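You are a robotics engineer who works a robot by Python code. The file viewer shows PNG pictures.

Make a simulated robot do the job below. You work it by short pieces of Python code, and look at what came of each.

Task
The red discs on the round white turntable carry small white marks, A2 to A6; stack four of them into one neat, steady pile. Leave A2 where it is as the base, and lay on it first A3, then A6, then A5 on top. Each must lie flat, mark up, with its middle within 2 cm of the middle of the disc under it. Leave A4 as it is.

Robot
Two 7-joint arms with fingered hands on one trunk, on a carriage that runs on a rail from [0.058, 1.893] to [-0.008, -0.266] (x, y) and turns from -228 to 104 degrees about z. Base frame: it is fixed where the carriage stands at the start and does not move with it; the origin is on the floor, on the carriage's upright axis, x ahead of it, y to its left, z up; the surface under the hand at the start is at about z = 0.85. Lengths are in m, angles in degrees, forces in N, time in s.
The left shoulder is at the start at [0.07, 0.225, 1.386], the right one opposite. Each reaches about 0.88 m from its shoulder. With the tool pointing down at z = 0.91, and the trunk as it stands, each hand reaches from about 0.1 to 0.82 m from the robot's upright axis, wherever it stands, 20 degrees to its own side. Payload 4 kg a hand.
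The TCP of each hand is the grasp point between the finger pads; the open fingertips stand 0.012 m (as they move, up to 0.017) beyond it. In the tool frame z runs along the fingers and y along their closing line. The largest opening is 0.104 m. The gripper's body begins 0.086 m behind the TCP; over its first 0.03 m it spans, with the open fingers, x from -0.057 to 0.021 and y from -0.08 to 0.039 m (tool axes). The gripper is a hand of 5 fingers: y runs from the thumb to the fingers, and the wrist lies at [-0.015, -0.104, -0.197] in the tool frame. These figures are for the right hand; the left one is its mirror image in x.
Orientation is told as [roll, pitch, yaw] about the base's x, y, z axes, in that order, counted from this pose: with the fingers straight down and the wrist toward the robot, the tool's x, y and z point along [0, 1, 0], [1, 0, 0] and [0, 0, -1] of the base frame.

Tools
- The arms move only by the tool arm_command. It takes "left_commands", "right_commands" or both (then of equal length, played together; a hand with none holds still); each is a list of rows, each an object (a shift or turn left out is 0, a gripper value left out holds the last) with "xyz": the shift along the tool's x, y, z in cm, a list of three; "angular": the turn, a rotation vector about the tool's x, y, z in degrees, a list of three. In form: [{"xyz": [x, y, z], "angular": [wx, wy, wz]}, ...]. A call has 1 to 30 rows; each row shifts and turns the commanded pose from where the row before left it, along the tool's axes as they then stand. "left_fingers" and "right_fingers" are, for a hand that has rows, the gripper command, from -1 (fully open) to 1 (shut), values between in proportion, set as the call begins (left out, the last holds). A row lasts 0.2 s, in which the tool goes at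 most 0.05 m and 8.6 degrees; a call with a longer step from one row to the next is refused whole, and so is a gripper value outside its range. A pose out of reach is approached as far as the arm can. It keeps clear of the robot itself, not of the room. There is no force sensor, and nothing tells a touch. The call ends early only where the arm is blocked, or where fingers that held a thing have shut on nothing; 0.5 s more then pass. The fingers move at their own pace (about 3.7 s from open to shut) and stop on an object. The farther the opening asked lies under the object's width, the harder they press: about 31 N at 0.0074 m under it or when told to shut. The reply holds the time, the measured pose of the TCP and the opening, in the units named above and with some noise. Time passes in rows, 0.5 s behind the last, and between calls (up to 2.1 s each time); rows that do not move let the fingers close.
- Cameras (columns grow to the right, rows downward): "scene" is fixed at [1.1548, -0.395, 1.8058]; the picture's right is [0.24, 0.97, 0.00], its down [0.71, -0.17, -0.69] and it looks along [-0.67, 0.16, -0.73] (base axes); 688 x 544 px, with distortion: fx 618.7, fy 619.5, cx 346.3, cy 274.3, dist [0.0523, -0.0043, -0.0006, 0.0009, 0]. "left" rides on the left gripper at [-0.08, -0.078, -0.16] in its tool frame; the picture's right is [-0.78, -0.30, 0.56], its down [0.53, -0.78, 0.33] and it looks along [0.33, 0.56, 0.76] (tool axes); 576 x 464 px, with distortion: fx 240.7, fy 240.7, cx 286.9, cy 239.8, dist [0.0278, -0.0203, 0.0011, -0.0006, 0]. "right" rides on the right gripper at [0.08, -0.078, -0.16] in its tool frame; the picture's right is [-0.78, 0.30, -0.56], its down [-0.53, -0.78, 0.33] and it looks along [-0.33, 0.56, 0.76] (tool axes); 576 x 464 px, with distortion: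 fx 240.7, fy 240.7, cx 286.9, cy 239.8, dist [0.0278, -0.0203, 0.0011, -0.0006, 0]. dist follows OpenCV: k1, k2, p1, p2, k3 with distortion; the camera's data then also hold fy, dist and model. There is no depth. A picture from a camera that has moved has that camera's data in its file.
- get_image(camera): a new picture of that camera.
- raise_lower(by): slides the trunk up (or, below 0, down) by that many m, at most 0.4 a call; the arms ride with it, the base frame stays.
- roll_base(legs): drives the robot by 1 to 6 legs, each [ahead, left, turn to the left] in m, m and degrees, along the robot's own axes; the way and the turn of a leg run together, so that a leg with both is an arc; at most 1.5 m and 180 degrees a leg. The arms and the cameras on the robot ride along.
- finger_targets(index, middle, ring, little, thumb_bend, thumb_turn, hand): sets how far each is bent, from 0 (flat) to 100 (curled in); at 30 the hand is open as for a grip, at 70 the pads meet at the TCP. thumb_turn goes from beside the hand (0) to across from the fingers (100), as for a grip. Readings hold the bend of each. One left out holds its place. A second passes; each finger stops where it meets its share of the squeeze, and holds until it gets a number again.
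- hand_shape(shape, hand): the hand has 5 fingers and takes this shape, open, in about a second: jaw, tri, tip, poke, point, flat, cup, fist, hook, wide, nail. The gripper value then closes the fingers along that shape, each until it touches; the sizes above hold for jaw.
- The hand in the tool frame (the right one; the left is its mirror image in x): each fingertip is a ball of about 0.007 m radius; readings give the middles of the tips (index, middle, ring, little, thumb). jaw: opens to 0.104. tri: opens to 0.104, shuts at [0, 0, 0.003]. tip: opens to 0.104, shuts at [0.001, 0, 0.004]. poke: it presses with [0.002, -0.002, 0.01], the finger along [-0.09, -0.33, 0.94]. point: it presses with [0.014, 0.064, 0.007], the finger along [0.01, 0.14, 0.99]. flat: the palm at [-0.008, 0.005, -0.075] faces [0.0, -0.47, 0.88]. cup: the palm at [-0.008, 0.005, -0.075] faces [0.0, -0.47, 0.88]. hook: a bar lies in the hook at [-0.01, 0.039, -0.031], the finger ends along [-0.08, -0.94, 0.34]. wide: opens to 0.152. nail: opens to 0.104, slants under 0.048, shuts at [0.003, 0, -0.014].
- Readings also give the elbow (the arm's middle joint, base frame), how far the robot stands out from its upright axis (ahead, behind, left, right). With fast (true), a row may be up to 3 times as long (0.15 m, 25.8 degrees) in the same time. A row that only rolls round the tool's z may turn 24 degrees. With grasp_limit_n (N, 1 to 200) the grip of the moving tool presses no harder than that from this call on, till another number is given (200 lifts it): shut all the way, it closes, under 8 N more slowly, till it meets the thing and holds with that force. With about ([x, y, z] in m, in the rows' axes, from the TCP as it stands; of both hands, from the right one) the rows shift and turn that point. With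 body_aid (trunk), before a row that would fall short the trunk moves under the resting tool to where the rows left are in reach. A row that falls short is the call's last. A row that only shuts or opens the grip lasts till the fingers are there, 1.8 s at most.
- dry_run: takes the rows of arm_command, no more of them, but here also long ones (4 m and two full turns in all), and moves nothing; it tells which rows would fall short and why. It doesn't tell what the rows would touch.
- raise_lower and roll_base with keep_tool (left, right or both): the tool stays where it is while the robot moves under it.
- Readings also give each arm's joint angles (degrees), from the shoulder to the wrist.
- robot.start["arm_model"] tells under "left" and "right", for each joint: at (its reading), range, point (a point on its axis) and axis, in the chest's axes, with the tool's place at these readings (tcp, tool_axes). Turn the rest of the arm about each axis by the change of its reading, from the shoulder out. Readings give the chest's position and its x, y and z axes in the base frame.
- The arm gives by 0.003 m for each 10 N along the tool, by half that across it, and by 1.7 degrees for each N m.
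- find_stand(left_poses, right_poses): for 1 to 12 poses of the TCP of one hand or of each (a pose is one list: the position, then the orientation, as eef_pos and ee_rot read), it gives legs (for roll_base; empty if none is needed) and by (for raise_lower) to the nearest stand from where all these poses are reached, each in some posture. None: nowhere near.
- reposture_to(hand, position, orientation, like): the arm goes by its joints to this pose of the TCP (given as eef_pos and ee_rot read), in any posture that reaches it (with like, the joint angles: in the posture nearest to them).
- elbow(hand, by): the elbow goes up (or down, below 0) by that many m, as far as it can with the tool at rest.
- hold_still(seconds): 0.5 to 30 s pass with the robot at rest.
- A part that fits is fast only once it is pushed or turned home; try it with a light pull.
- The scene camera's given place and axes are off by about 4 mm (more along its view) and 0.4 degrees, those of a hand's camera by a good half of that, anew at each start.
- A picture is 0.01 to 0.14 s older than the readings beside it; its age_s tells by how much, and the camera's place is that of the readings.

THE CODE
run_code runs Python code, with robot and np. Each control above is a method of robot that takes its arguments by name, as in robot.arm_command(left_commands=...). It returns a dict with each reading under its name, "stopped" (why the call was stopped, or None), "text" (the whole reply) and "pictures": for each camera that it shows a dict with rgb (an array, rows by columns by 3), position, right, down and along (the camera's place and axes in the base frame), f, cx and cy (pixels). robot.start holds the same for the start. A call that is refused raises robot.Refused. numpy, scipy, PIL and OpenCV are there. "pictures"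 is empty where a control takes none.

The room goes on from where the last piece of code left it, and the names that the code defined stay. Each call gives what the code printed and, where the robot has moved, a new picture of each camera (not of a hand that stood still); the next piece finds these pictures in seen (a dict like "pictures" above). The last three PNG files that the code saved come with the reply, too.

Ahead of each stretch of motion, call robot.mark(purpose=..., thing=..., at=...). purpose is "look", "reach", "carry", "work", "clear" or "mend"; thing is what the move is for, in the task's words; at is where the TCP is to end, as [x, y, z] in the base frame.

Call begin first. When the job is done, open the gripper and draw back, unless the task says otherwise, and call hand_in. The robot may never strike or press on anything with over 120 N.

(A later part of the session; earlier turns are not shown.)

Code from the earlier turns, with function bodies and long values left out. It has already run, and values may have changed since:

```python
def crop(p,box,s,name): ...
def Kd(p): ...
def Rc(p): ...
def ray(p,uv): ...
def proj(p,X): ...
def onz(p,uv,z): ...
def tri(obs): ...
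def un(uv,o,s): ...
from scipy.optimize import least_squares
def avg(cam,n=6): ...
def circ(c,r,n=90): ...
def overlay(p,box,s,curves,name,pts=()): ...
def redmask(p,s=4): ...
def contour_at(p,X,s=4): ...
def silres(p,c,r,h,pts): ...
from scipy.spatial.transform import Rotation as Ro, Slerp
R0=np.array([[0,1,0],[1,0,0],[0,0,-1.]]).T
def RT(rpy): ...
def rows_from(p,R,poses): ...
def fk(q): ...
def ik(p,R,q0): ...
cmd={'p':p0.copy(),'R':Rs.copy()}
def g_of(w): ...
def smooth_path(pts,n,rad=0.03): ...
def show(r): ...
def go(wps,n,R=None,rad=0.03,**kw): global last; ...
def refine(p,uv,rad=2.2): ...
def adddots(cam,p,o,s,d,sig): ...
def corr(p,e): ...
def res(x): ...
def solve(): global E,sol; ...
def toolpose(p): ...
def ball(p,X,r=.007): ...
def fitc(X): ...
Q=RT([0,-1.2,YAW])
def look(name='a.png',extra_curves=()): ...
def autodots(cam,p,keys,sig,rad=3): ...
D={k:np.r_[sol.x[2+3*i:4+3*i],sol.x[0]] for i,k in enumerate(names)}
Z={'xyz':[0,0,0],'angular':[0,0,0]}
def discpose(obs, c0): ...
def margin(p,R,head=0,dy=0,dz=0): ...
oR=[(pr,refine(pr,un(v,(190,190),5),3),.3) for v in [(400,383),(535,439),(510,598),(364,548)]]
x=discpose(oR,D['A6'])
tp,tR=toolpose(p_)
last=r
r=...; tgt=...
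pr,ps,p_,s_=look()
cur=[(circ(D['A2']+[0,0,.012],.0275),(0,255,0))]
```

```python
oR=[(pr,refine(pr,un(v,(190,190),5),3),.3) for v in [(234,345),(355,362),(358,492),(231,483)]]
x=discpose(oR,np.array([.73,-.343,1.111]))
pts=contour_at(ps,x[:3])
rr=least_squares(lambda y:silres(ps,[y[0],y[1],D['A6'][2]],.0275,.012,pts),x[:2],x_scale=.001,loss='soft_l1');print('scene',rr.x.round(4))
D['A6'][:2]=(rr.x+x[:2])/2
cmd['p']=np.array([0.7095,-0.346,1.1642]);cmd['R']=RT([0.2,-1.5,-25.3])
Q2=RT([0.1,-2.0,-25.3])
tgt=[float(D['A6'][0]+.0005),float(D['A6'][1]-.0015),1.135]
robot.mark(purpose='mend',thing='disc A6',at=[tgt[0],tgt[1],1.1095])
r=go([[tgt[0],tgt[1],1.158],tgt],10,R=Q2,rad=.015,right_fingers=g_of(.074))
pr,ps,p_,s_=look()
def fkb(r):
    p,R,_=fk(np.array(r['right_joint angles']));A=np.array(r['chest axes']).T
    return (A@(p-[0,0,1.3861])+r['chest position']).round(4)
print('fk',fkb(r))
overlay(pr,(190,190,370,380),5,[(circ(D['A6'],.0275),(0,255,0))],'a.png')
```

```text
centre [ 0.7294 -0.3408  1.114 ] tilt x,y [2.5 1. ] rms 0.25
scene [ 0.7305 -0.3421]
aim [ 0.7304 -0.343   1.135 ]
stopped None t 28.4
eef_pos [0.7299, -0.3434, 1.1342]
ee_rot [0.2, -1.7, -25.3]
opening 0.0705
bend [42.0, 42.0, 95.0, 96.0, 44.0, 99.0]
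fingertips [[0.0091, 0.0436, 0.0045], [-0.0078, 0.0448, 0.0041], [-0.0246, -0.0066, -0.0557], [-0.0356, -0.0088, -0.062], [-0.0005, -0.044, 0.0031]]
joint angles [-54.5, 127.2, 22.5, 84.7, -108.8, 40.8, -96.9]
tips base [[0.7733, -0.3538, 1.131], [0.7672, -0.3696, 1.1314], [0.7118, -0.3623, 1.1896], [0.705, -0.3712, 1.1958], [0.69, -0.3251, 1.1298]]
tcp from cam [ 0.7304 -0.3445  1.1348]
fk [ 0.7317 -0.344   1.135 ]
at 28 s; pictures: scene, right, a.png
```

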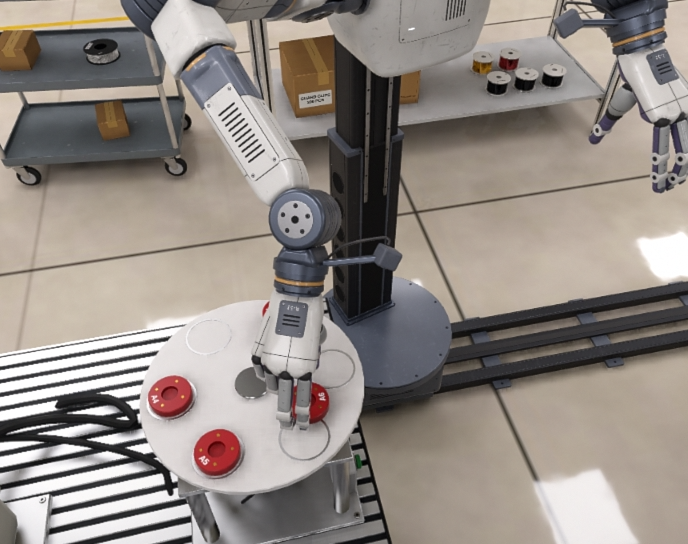

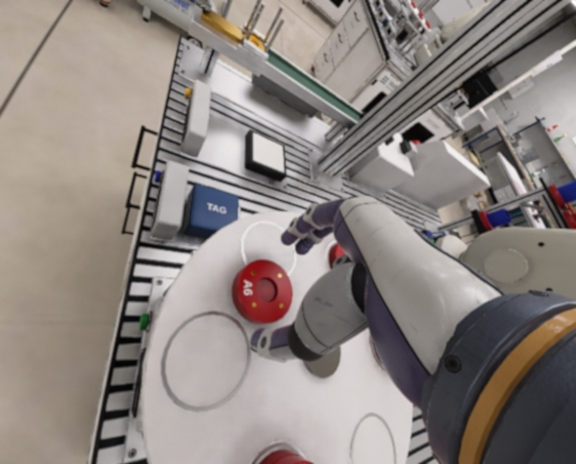

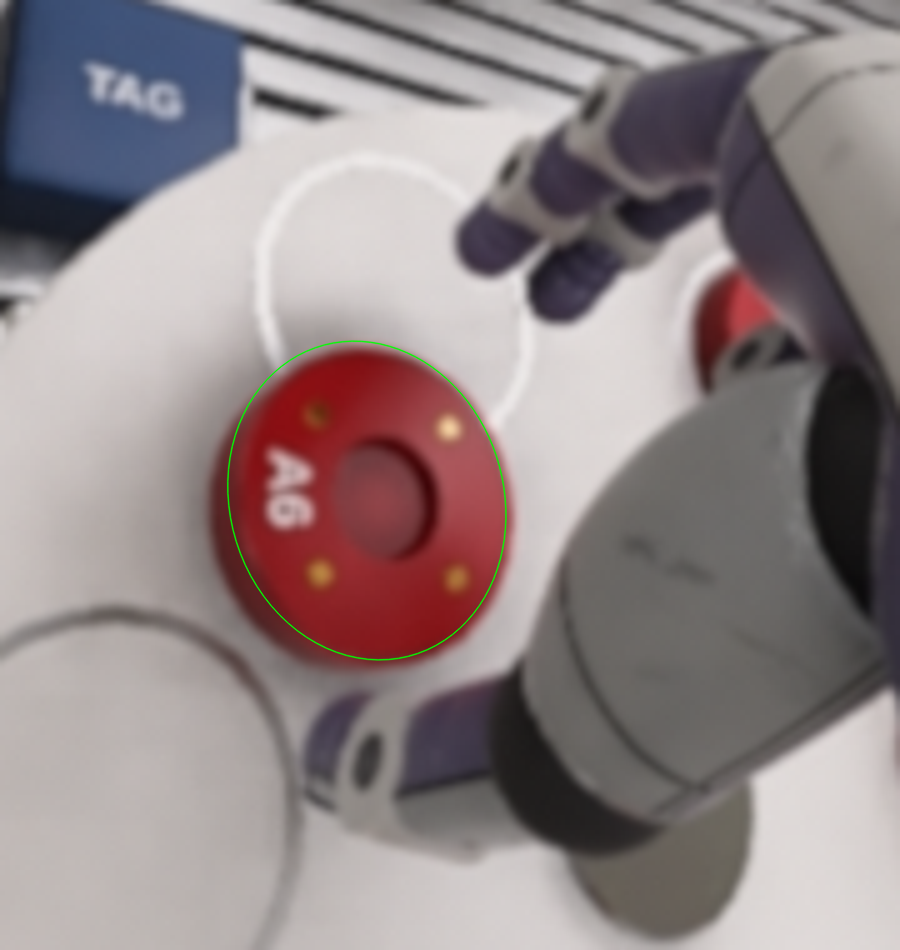

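```python
oR=[(pr,refine(pr,un(v,(190,190),5),3),.3) for v in [(316,414),(450,428),(457,579),(320,574)]]
x=discpose(oR,D['A6']);tp,tR=toolpose(p_);print('in tool',(tR.T@(x[:3]-tp)).round(4))
want=tR@np.array([.001,-.002,0]);d=(x[:3]-tp-want);print('shift',d.round(4))
tgt=[float(cmd['p'][0]+d[0]),float(cmd['p'][1]+d[1]),1.1095]
r=go([tgt],6);print('fk',fkb(r))
r=robot.arm_command(right_commands=[Z],right_fingers=1,grasp_limit_n=12);last=r;show(r);print('fk',fkb(r))
pr,ps,p_,s_=look()
cur=[(circ(D['A6'],.0275),(0,255,0))]
overlay(pr,(190,190,370,380),5,cur,'a.png')
overlay(ps,(240,340,360,460),8,cur,'b.png')
```

```text
centre [ 0.7293 -0.3438  1.1112] tilt x,y [-0.6  0.7] rms 0.5
in tool [ 0.0001 -0.002   0.0235]
shift [ 0.0003 -0.0011 -0.0235]
aim [ 0.7307 -0.3441  1.1095]
stopped None t 29.8
eef_pos [0.7305, -0.3433, 1.1123]
ee_rot [0.2, -1.7, -25.3]
opening 0.0705
bend [42.0, 42.0, 95.0, 96.0, 44.0, 99.0]
fingertips [[0.0091, 0.0436, 0.0045], [-0.0078, 0.0448, 0.0041], [-0.0246, -0.0066, -0.0557], [-0.0356, -0.0088, -0.062], [-0.0003, -0.0451, 0.0033]]
joint angles [-57.9, 127.9, 22.5, 83.6, -110.9, 38.5, -93.9]
tips base [[0.7739, -0.3537, 1.1091], [0.7678, -0.3695, 1.1095], [0.7124, -0.3622, 1.1677], [0.7056, -0.3711, 1.1739], [0.6897, -0.3243, 1.1077]]
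fk [ 0.731  -0.3443  1.1119]
stopped None t 31.8
eef_pos [0.7298, -0.3436, 1.1129]
ee_rot [0.2, -1.4, -25.3]
opening 0.0474
bend [53.0, 53.0, 99.0, 100.0, 52.0, 100.0]
fingertips [[0.0079, 0.0293, 0.0035], [-0.0093, 0.029, 0.004], [-0.0243, -0.0065, -0.0614], [-0.0363, -0.0081, -0.0667], [0.0006, -0.0345, 0.0035]]
joint angles [-57.9, 127.9, 22.5, 83.6, -110.5, 38.6, -94.3]
tips base [[0.7597, -0.349, 1.1101], [0.7521, -0.3644, 1.1096], [0.7121, -0.3623, 1.174], [0.7054, -0.3725, 1.1793], [0.699, -0.3283, 1.1086]]
fk [ 0.7278 -0.3432  1.112 ]
tcp from cam [ 0.7299 -0.3432  1.1135]
at 32 s; pictures: scene, right, a.png, b.png
```

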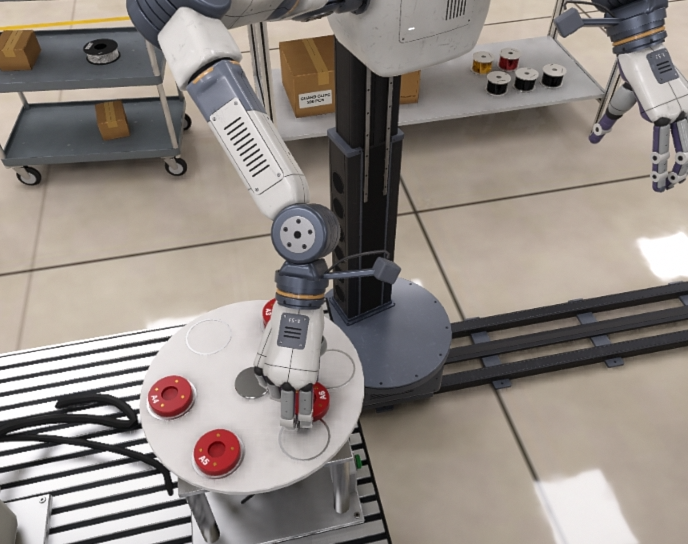

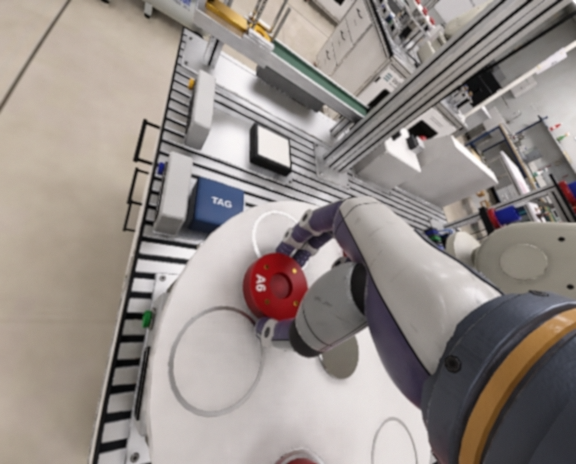

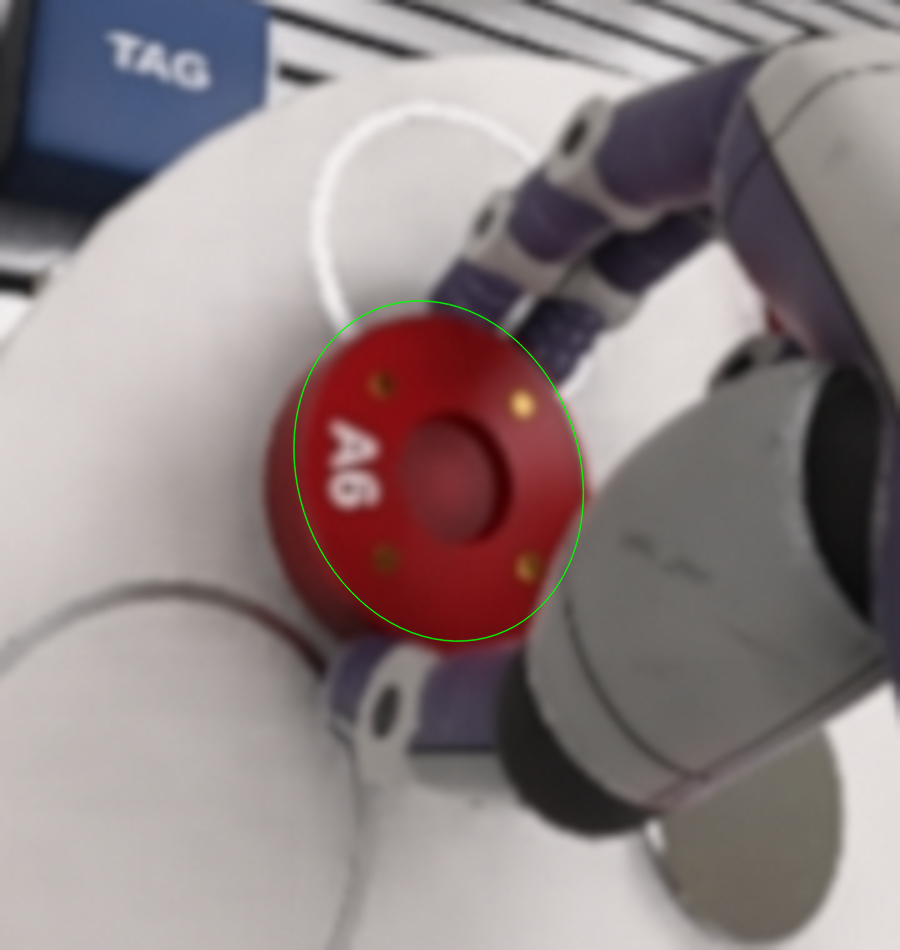

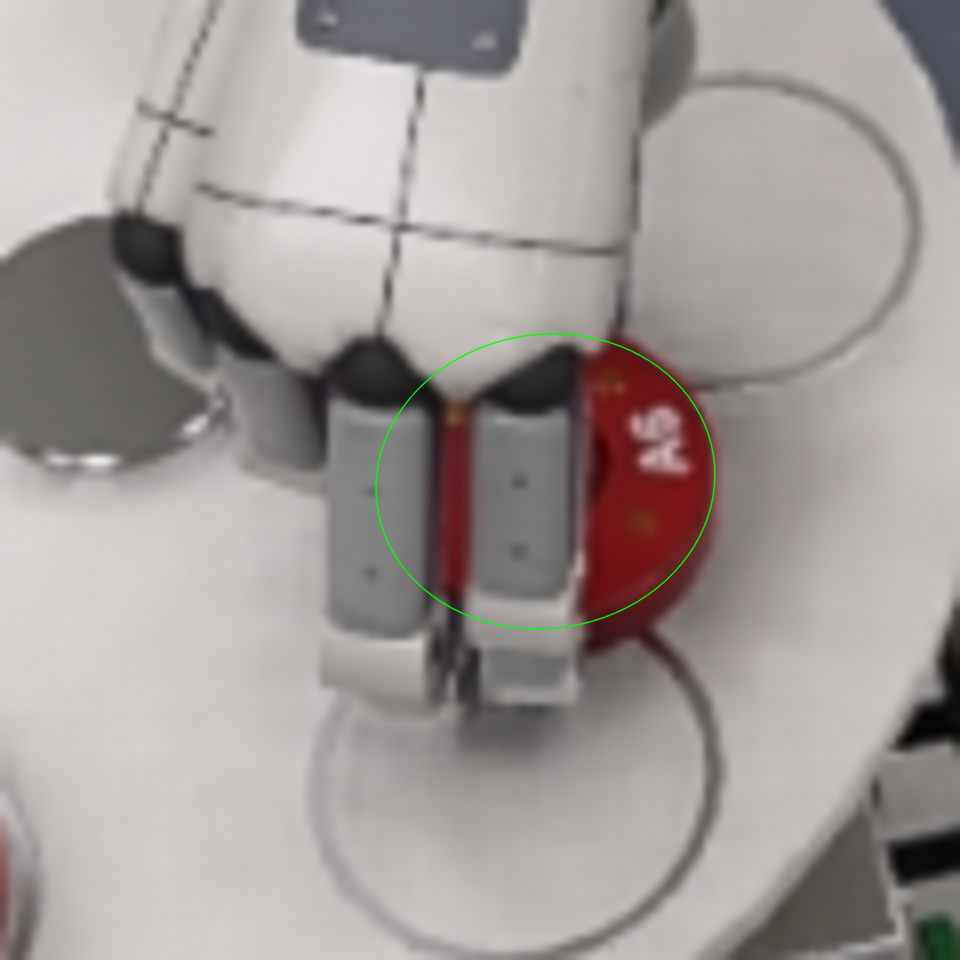

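```python
oR=[(pr,refine(pr,un(v,(190,190),5),3),.3) for v in [(383,384),(523,404),(528,567),(386,558)]]
x=discpose(oR,D['A6']);tp,tR=toolpose(p_);print('in tool',(tR.T@(x[:3]-tp)).round(4))
uvs=[o[1] for o in oR]
robot.mark(purpose='carry',thing='disc A6',at=[0.5865,-0.353,1.136])
c=cmd['p'];r=go([[c[0],c[1],1.128]],6)
pr,ps,p_,s_=look()
oR=[(pr,refine(pr,v,3),.3) for v in uvs];print([(o[1]-v).round(1) for o,v in zip(oR,uvs)])
x=discpose(oR,D['A6']+[0,0,.016]);tp,tR=toolpose(p_);print('in tool',(tR.T@(x[:3]-tp)).round(4))
overlay(pr,(190,190,370,380),5,[],'a.png')
overlay(ps,(240,340,360,460),8,[],'b.png')
```

```text
centre [ 0.7271 -0.3416  1.1133] tilt x,y [-0.1 -0.8] rms 0.9
in tool [ 0.0003 -0.0032  0.0001]
aim [ 0.7307 -0.3441  1.128 ]
stopped None t 33.3
eef_pos [0.7298, -0.3441, 1.1293]
ee_rot [0.2, -1.6, -25.3]
opening 0.0468
bend [52.0, 53.0, 100.0, 100.0, 51.0, 100.0]
fingertips [[0.0098, 0.0306, 0.004], [-0.0093, 0.029, 0.004], [-0.0244, -0.0048, -0.0651], [-0.0365, -0.0061, -0.071], [0.0006, -0.0345, 0.0035]]
joint angles [-55.3, 127.6, 22.0, 84.4, -109.2, 39.9, -96.0]
tips base [[0.7617, -0.3483, 1.1262], [0.7521, -0.3649, 1.1261], [0.7133, -0.3635, 1.1942], [0.7068, -0.3739, 1.2], [0.699, -0.3289, 1.1248]]
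tcp from cam [ 0.7322 -0.3439  1.1268]
[array([-0.2, -0.3]), array([-0.2, -0.5]), array([-0.1, -0.8]), array([ 0. , -0.6])]
centre [ 0.7302 -0.3429  1.1256] tilt x,y [-0.6 -1. ] rms 0.91
in tool [ 0.     -0.0023  0.0012]
at 33 s; pictures: scene, right, a.png, b.png
```

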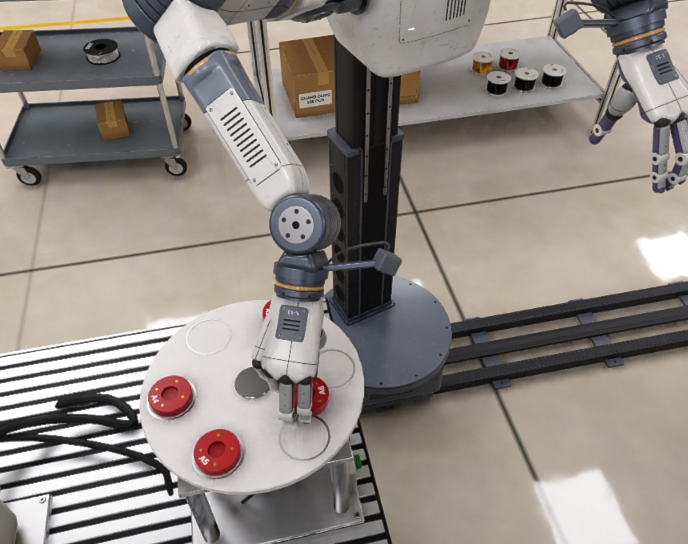

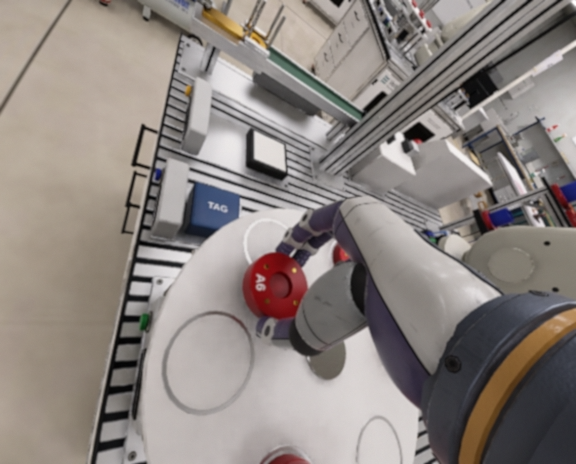

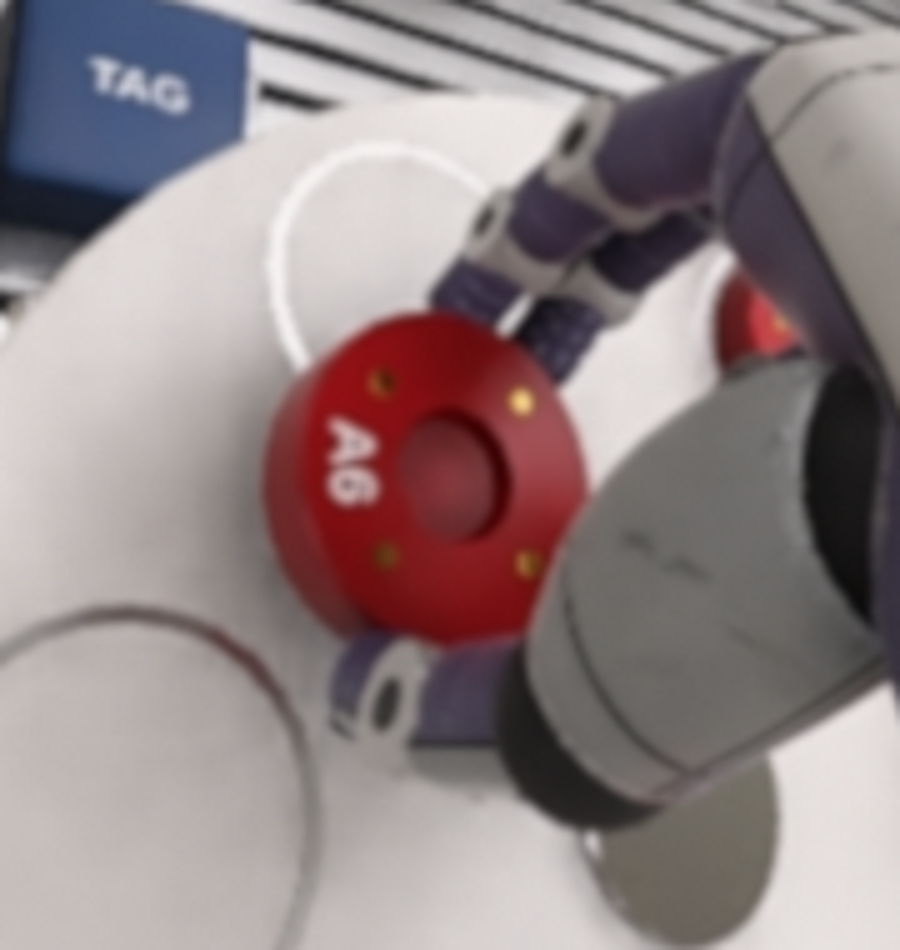

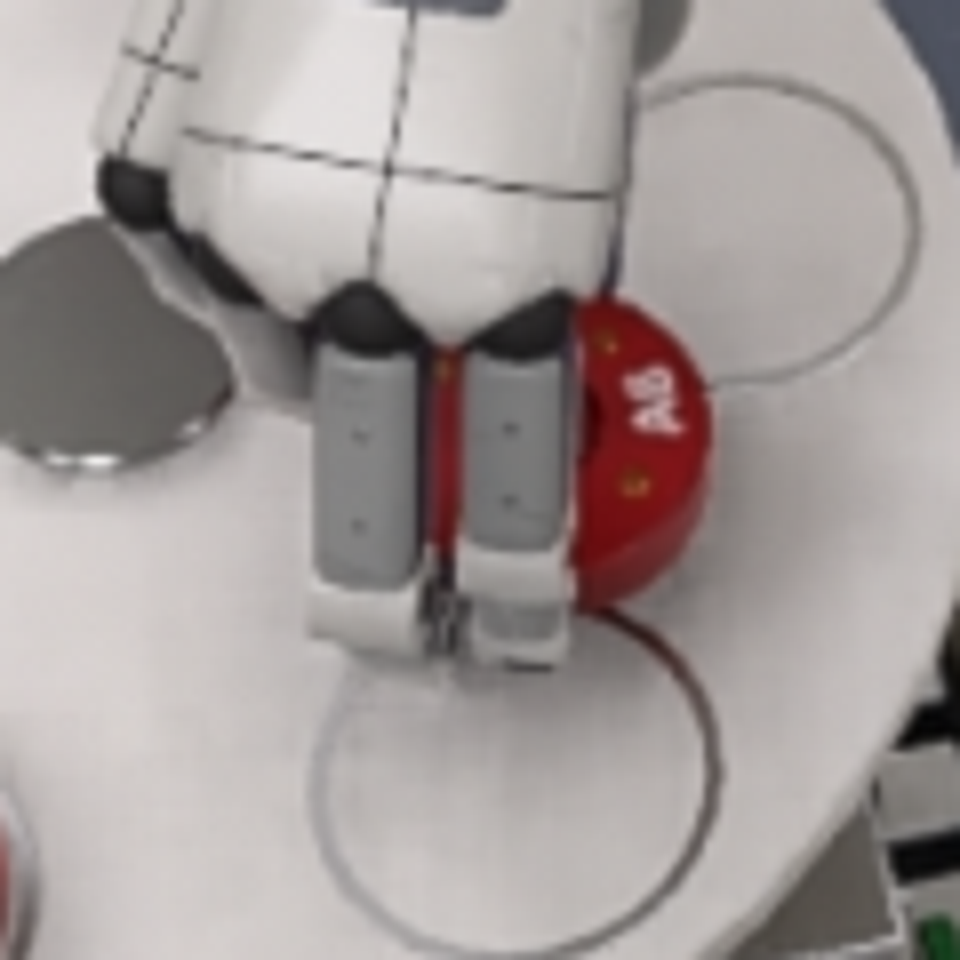

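```python
uvs=[o[1] for o in oR]
tgt=[0.587,-0.352,1.144]
robot.mark(purpose='carry',thing='disc A6',at=[tgt[0],tgt[1],1.136])
r=go([[0.69,-0.346,1.152],[tgt[0]+.003,tgt[1],1.153],tgt],14,rad=.025)
pr,ps,p_,s_=look()
oR=[(pr,refine(pr,v,3),.3) for v in uvs];print([(o[1]-v).round(1) for o,v in zip(oR,uvs)])
x=discpose(oR,np.array(tgt));tp,tR=toolpose(p_);print('in tool',(tR.T@(x[:3]-tp)).round(4),'fk',fkb(r))
cur=[(circ(D['A2']+[0,0,.012],.0275),(0,255,0)),(circ(D['A2']+[0,0,-.012],.0275),(0,0,255))]
overlay(pr,(190,190,370,380),5,cur,'a.png')
overlay(ps,(220,240,340,360),8,cur+[(circ([*D['A2'][:2],1.143],.0275),(255,255,0))],'b.png')
```

```text
aim [ 0.587 -0.352  1.144]
stopped None t 36.5
eef_pos [0.5865, -0.3505, 1.1454]
ee_rot [0.2, -1.6, -25.3]
opening 0.0468
bend [52.0, 53.0, 100.0, 100.0, 51.0, 100.0]
fingertips [[0.0098, 0.0306, 0.004], [-0.0093, 0.029, 0.004], [-0.0249, -0.0041, -0.0659], [-0.0366, -0.005, -0.0705], [-0.0003, -0.0352, 0.0033]]
joint angles [-18.9, 103.0, 1.9, 117.2, -128.5, 60.5, -92.5]
tips base [[0.6184, -0.3547, 1.1423], [0.6088, -0.3713, 1.1422], [0.5704, -0.3707, 1.2111], [0.5645, -0.3808, 1.2156], [0.5546, -0.3358, 1.1411]]
tcp from cam [ 0.5864 -0.351   1.1449]
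[array([0.2, 0.6]), array([0.3, 0. ]), array([ 1.2, -0. ]), array([0.3, 0.4])]
centre [ 0.5842 -0.3505  1.1437] tilt x,y [-2.4  0.1] rms 0.55
in tool [-0.0004 -0.0022  0.0012] fk [ 0.5882 -0.3506  1.1457]
at 36 s; pictures: scene, right, a.png, b.png
```

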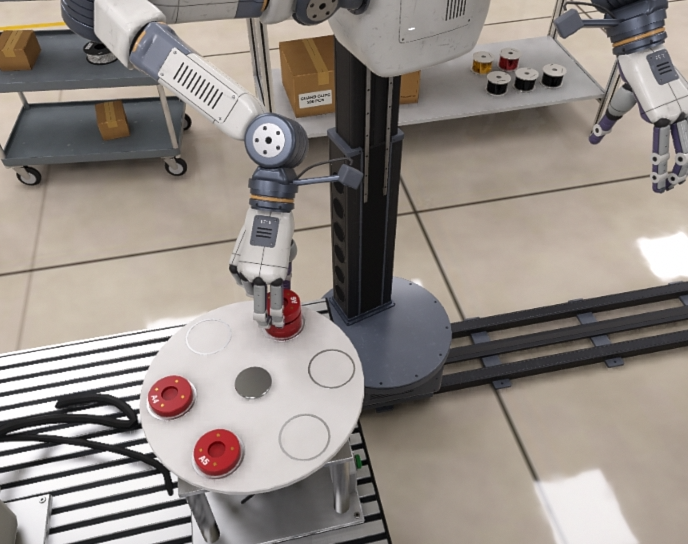

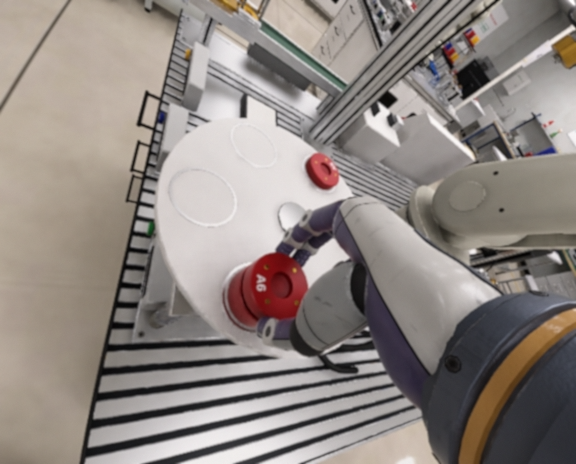

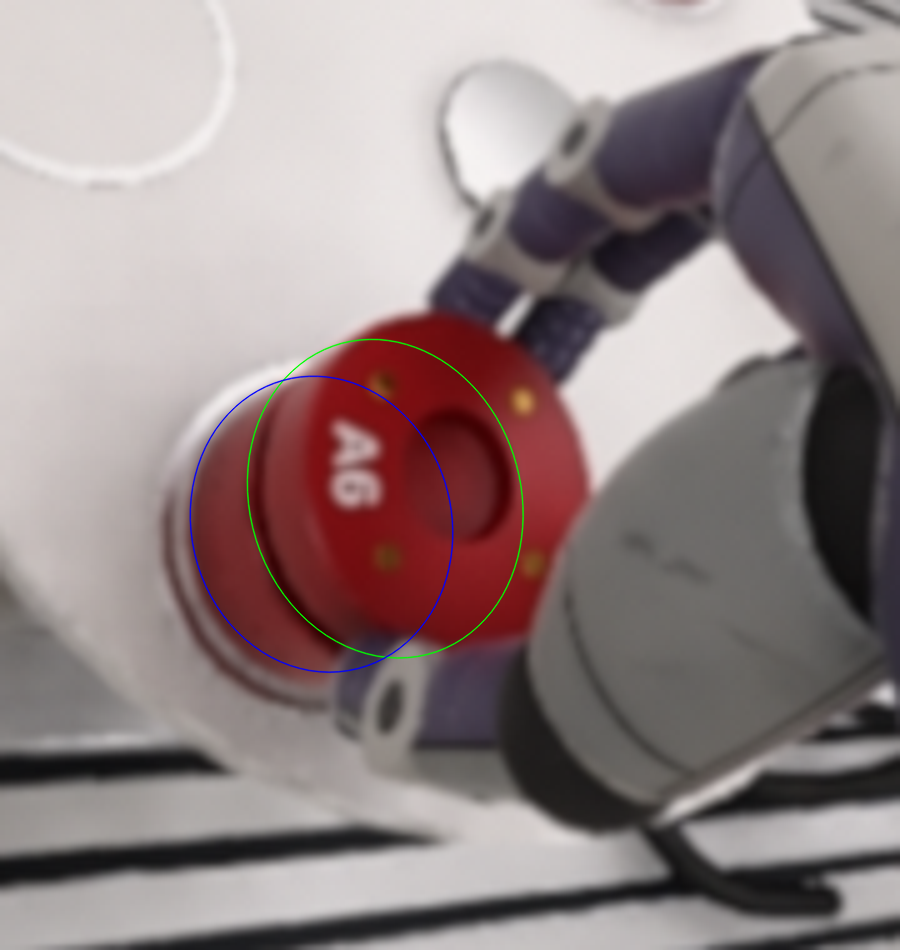

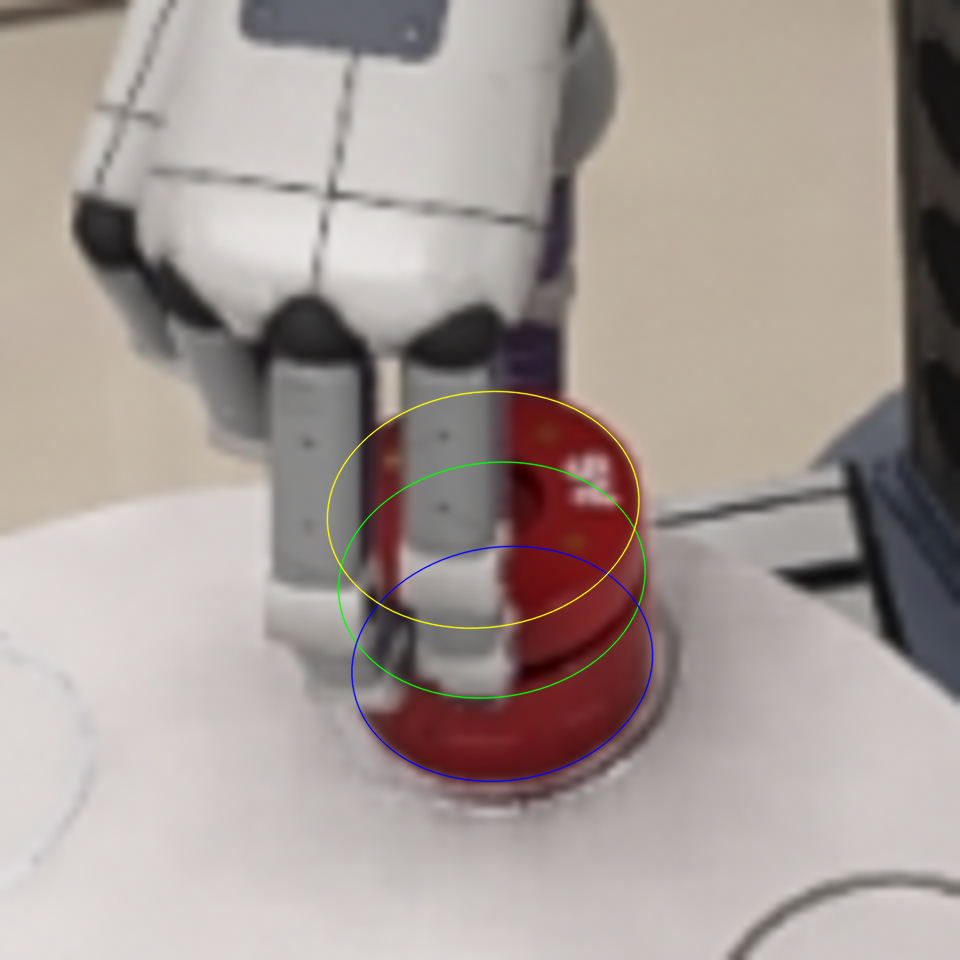

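```python
tgt=[0.5877,-0.3523,1.1355]
robot.mark(purpose='carry',thing='disc A6',at=tgt)
r=go([tgt],5)
robot.mark(purpose='clear',thing='disc A6',at=tgt)
r=robot.arm_command(right_commands=[Z],right_fingers=g_of(.076));last=r;show(r)
pr,ps,p_,s_=look()
cur=[(circ(D['A2']+[0,0,.024],.0275),(0,255,0))]
overlay(pr,(190,190,370,380),5,cur,'a.png')
overlay(ps,(120,260,380,520),4,cur+[(circ(D[k],.0275),(0,255,0)) for k in ('A4','A5')],'b.png')
c=cmd['p'];t5=[float(D['A5'][0]+.0008),float(D['A5'][1]-.0015),1.110]
X,e=smooth_path([c,[c[0],c[1],1.18],[t5[0],t5[1],1.16],t5],20,.022)
print(X.round(3))
print(robot.dry_run(right_commands=rows_from(cmd['p'],cmd['R'],[(x,cmd['R']) for x in X]))['text'])
print(margin(t5,cmd['R'],14.5))
```

```text
aim [ 0.5877 -0.3523  1.1355]
stopped None t 37.9
eef_pos [0.5878, -0.3517, 1.1392]
ee_rot [0.2, -1.7, -25.2]
opening 0.0473
bend [52.0, 53.0, 100.0, 100.0, 51.0, 100.0]
fingertips [[0.0098, 0.0306, 0.004], [-0.0087, 0.029, 0.0042], [-0.0249, -0.0041, -0.0659], [-0.0366, -0.005, -0.0705], [-0.0003, -0.0352, 0.0033]]
joint angles [-21.1, 103.2, 2.9, 116.6, -129.1, 59.5, -91.9]
tips base [[0.6198, -0.3559, 1.1361], [0.6104, -0.372, 1.1358], [0.5716, -0.3719, 1.2049], [0.5657, -0.382, 1.2094], [0.5559, -0.337, 1.1349]]
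stopped None t 39.1
eef_pos [0.5879, -0.3522, 1.1367]
ee_rot [0.3, -1.5, -25.4]
opening 0.0774
bend [40.0, 41.0, 97.0, 98.0, 40.0, 99.0]
fingertips [[0.0092, 0.0448, 0.0035], [-0.0077, 0.0449, 0.0035], [-0.0248, -0.0064, -0.0593], [-0.0373, -0.0083, -0.0657], [-0.0006, -0.0471, 0.0032]]
joint angles [-21.7, 103.1, 3.1, 116.6, -129.7, 59.4, -91.4]
tips base [[0.6324, -0.3631, 1.1344], [0.6252, -0.3784, 1.1343], [0.57, -0.3715, 1.1957], [0.5627, -0.3819, 1.202], [0.5452, -0.3326, 1.1323]]
tcp from cam [ 0.589  -0.3518  1.1352]
[[ 0.588 -0.352  1.138]
 [ 0.588 -0.352  1.144]
 [ 0.588 -0.352  1.153]
 [ 0.588 -0.353  1.166]
 [ 0.597 -0.358  1.177]
 [ 0.612 -0.367  1.177]
 [ 0.628 -0.377  1.176]
 [ 0.646 -0.388  1.174]
 [ 0.664 -0.399  1.172]
 [ 0.682 -0.411  1.17 ]
 [ 0.701 -0.422  1.168]
 [ 0.719 -0.433  1.166]
 [ 0.737 -0.444  1.164]
 [ 0.753 -0.454  1.162]
 [ 0.767 -0.462  1.155]
 [ 0.771 -0.465  1.141]
 [ 0.771 -0.465  1.128]
 [ 0.771 -0.465  1.118]
 [ 0.771 -0.465  1.112]
 [ 0.771 -0.465  1.11 ]]
every row is in reach
right fingertips at the last pose, as now bent (base frame): [[0.816, -0.477, 1.108], [0.809, -0.492, 1.108], [0.753, -0.485, 1.169], [0.746, -0.495, 1.175], [0.729, -0.445, 1.106]]
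(np.float64(6.2), [-61, 136, 0, 62, -59, 17, -135])
at 39 s; pictures: scene, right, a.png, b.png
```

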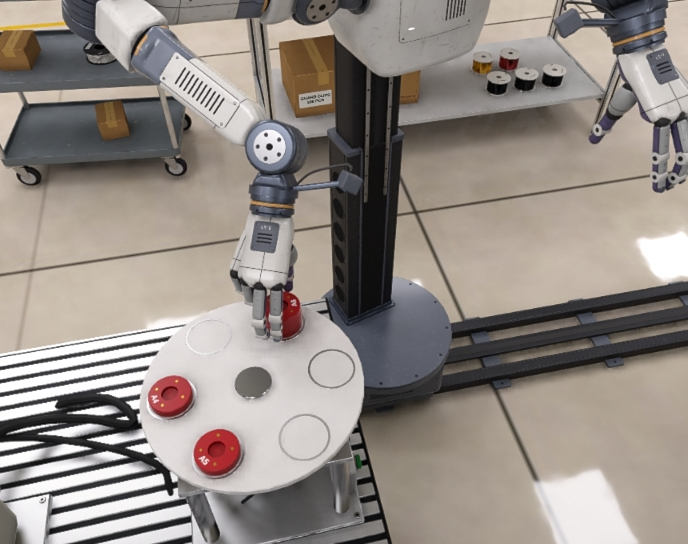

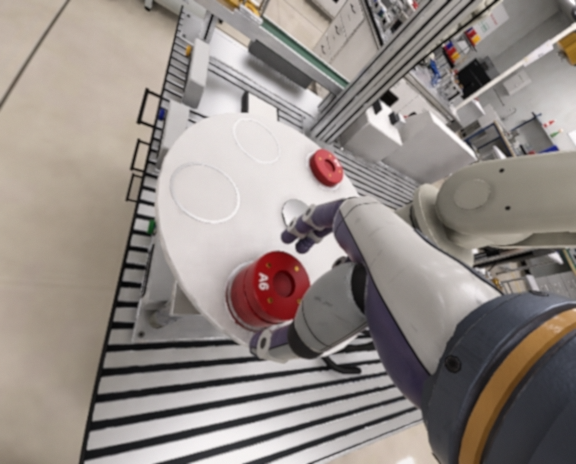

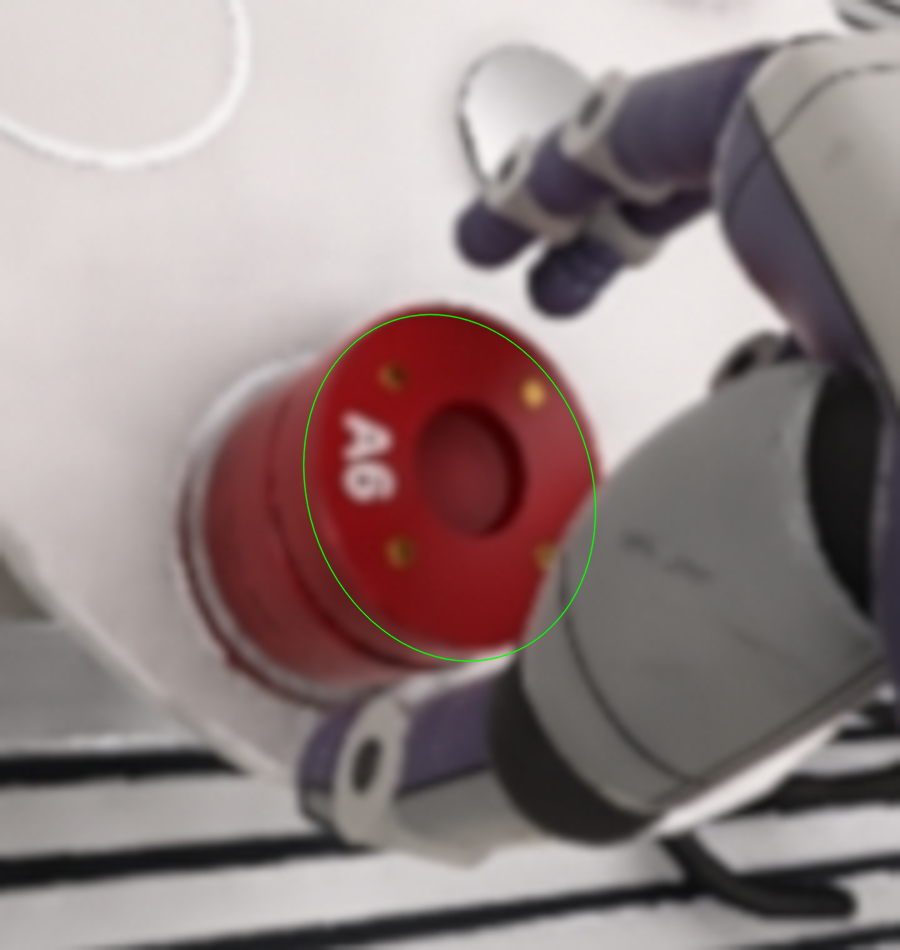

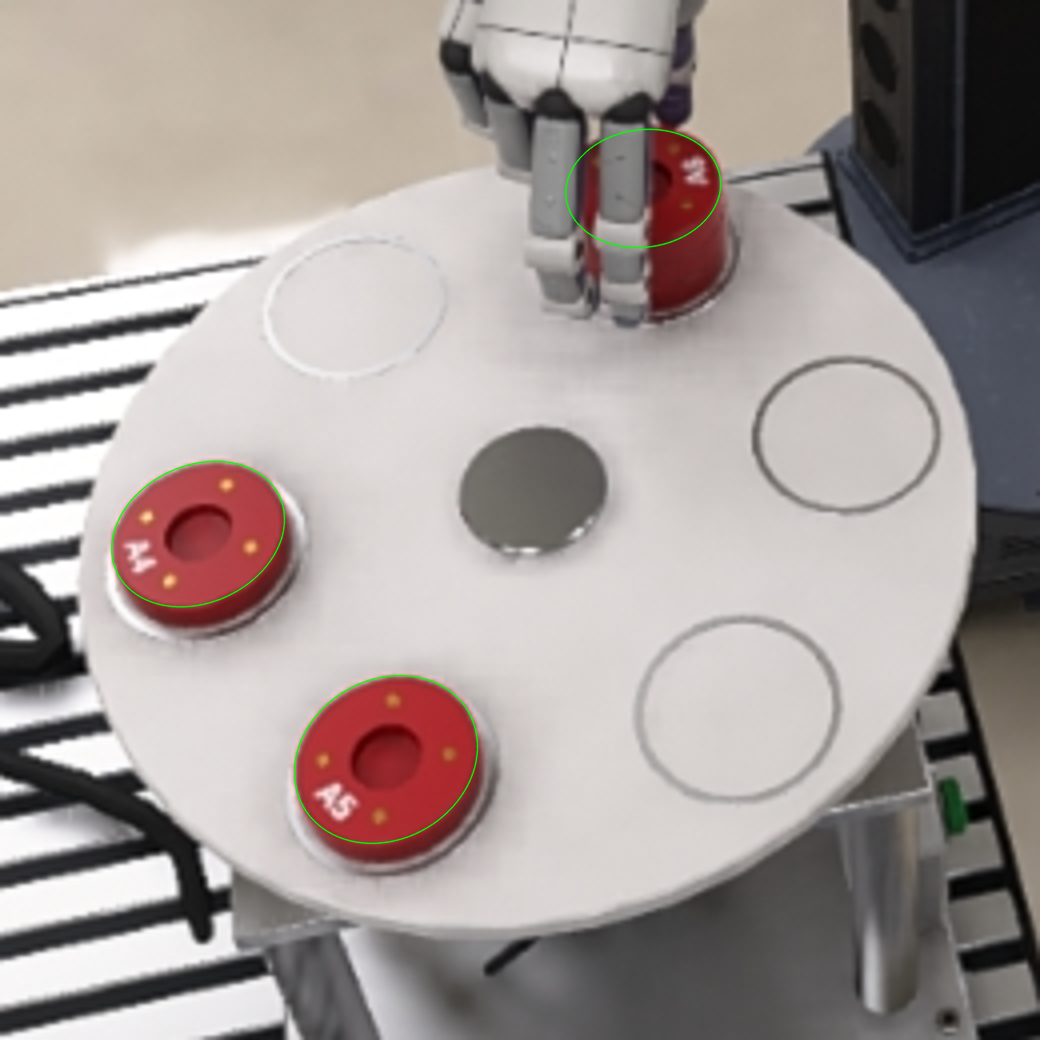

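```python
robot.mark(purpose='reach',thing='disc A5',at=t5)
r=go([[c[0],c[1],1.18],[t5[0],t5[1],1.16],t5],20,rad=.022);print('fk',fkb(r))
pr,ps,p_,s_=look()
cur=[(circ(D['A5'],.0275),(0,255,0))]
overlay(pr,(190,190,370,380),5,cur,'a.png')
overlay(ps,(150,390,270,510),8,cur,'b.png')
```

```text
aim [ 0.7711 -0.4651  1.11  ]
stopped None t 43.5
eef_pos [0.7732, -0.4657, 1.1128]
ee_rot [0.3, -1.5, -25.4]
opening 0.0767
bend [41.0, 41.0, 95.0, 96.0, 41.0, 99.0]
fingertips [[0.0092, 0.0448, 0.0035], [-0.0077, 0.0449, 0.0035], [-0.0249, -0.0073, -0.054], [-0.036, -0.0076, -0.0621], [0.0004, -0.0463, 0.0032]]
joint angles [-66.4, 125.5, 23.2, 58.5, -81.3, 28.7, -131.3]
tips base [[0.8177, -0.4766, 1.1105], [0.8105, -0.4919, 1.1104], [0.7545, -0.4847, 1.1665], [0.7493, -0.4946, 1.1745], [0.7316, -0.4455, 1.1084]]
fk [ 0.771  -0.4667  1.1125]
tcp from cam [ 0.7725 -0.4663  1.1123]
at 44 s; pictures: scene, right, a.png, b.png
```

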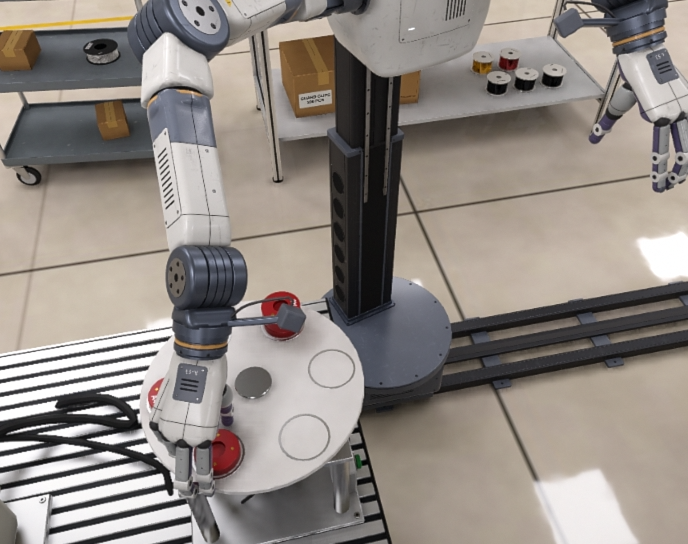

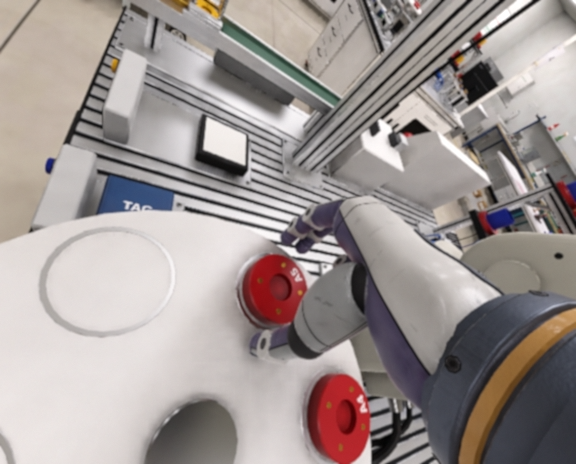

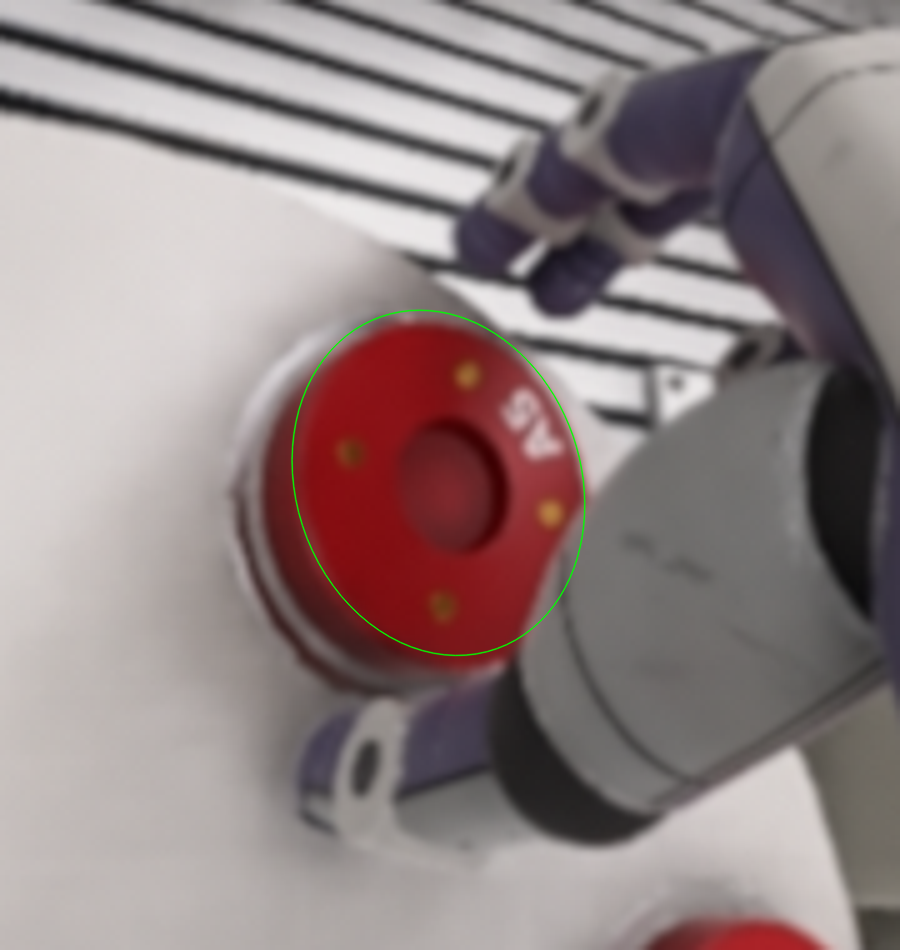

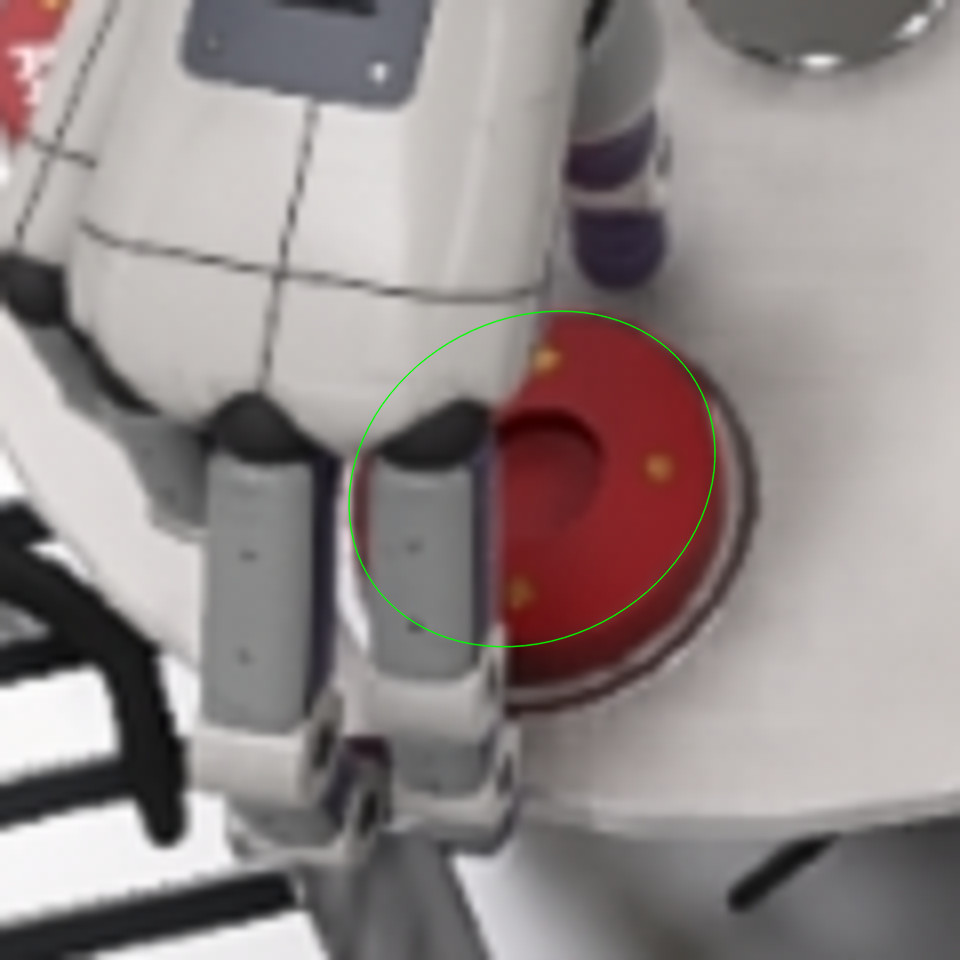

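```python
oR=[(pr,refine(pr,un(v,(190,190),5),3),.3) for v in [(468,375),(550,512),(443,606),(351,453)]]
x=discpose(oR,D['A5']);tp,tR=toolpose(p_);print('in tool',(tR.T@(x[:3]-tp)).round(4))
uvs=[o[1] for o in oR]
r=robot.arm_command(right_commands=[Z],right_fingers=1,grasp_limit_n=12);last=r;show(r);print('fk',fkb(r))
pr,ps,p_,s_=look()
overlay(pr,(190,190,370,380),5,cur,'a.png')
overlay(ps,(150,390,270,510),8,cur,'b.png')
```

```text
centre [ 0.7684 -0.4642  1.1122] tilt x,y [-0.5  0.5] rms 0.24
in tool [ 0.0001 -0.0045 -0.    ]
stopped None t 45.7
eef_pos [0.7727, -0.4652, 1.113]
ee_rot [0.2, -1.5, -25.1]
opening 0.0475
bend [54.0, 55.0, 98.0, 99.0, 52.0, 100.0]
fingertips [[0.0092, 0.0281, 0.0042], [-0.0095, 0.027, 0.0044], [-0.0243, -0.0067, -0.0601], [-0.0365, -0.0066, -0.066], [0.0, -0.0363, 0.0031]]
joint angles [-66.4, 125.5, 23.3, 58.6, -81.3, 28.8, -131.4]
tips base [[0.8021, -0.4688, 1.1096], [0.7932, -0.4853, 1.1093], [0.7548, -0.4839, 1.1728], [0.7496, -0.4949, 1.1787], [0.7399, -0.4498, 1.109]]
fk [ 0.7706 -0.4655  1.1123]
tcp from cam [ 0.772  -0.4658  1.1125]
at 46 s; pictures: scene, right, a.png, b.png
```

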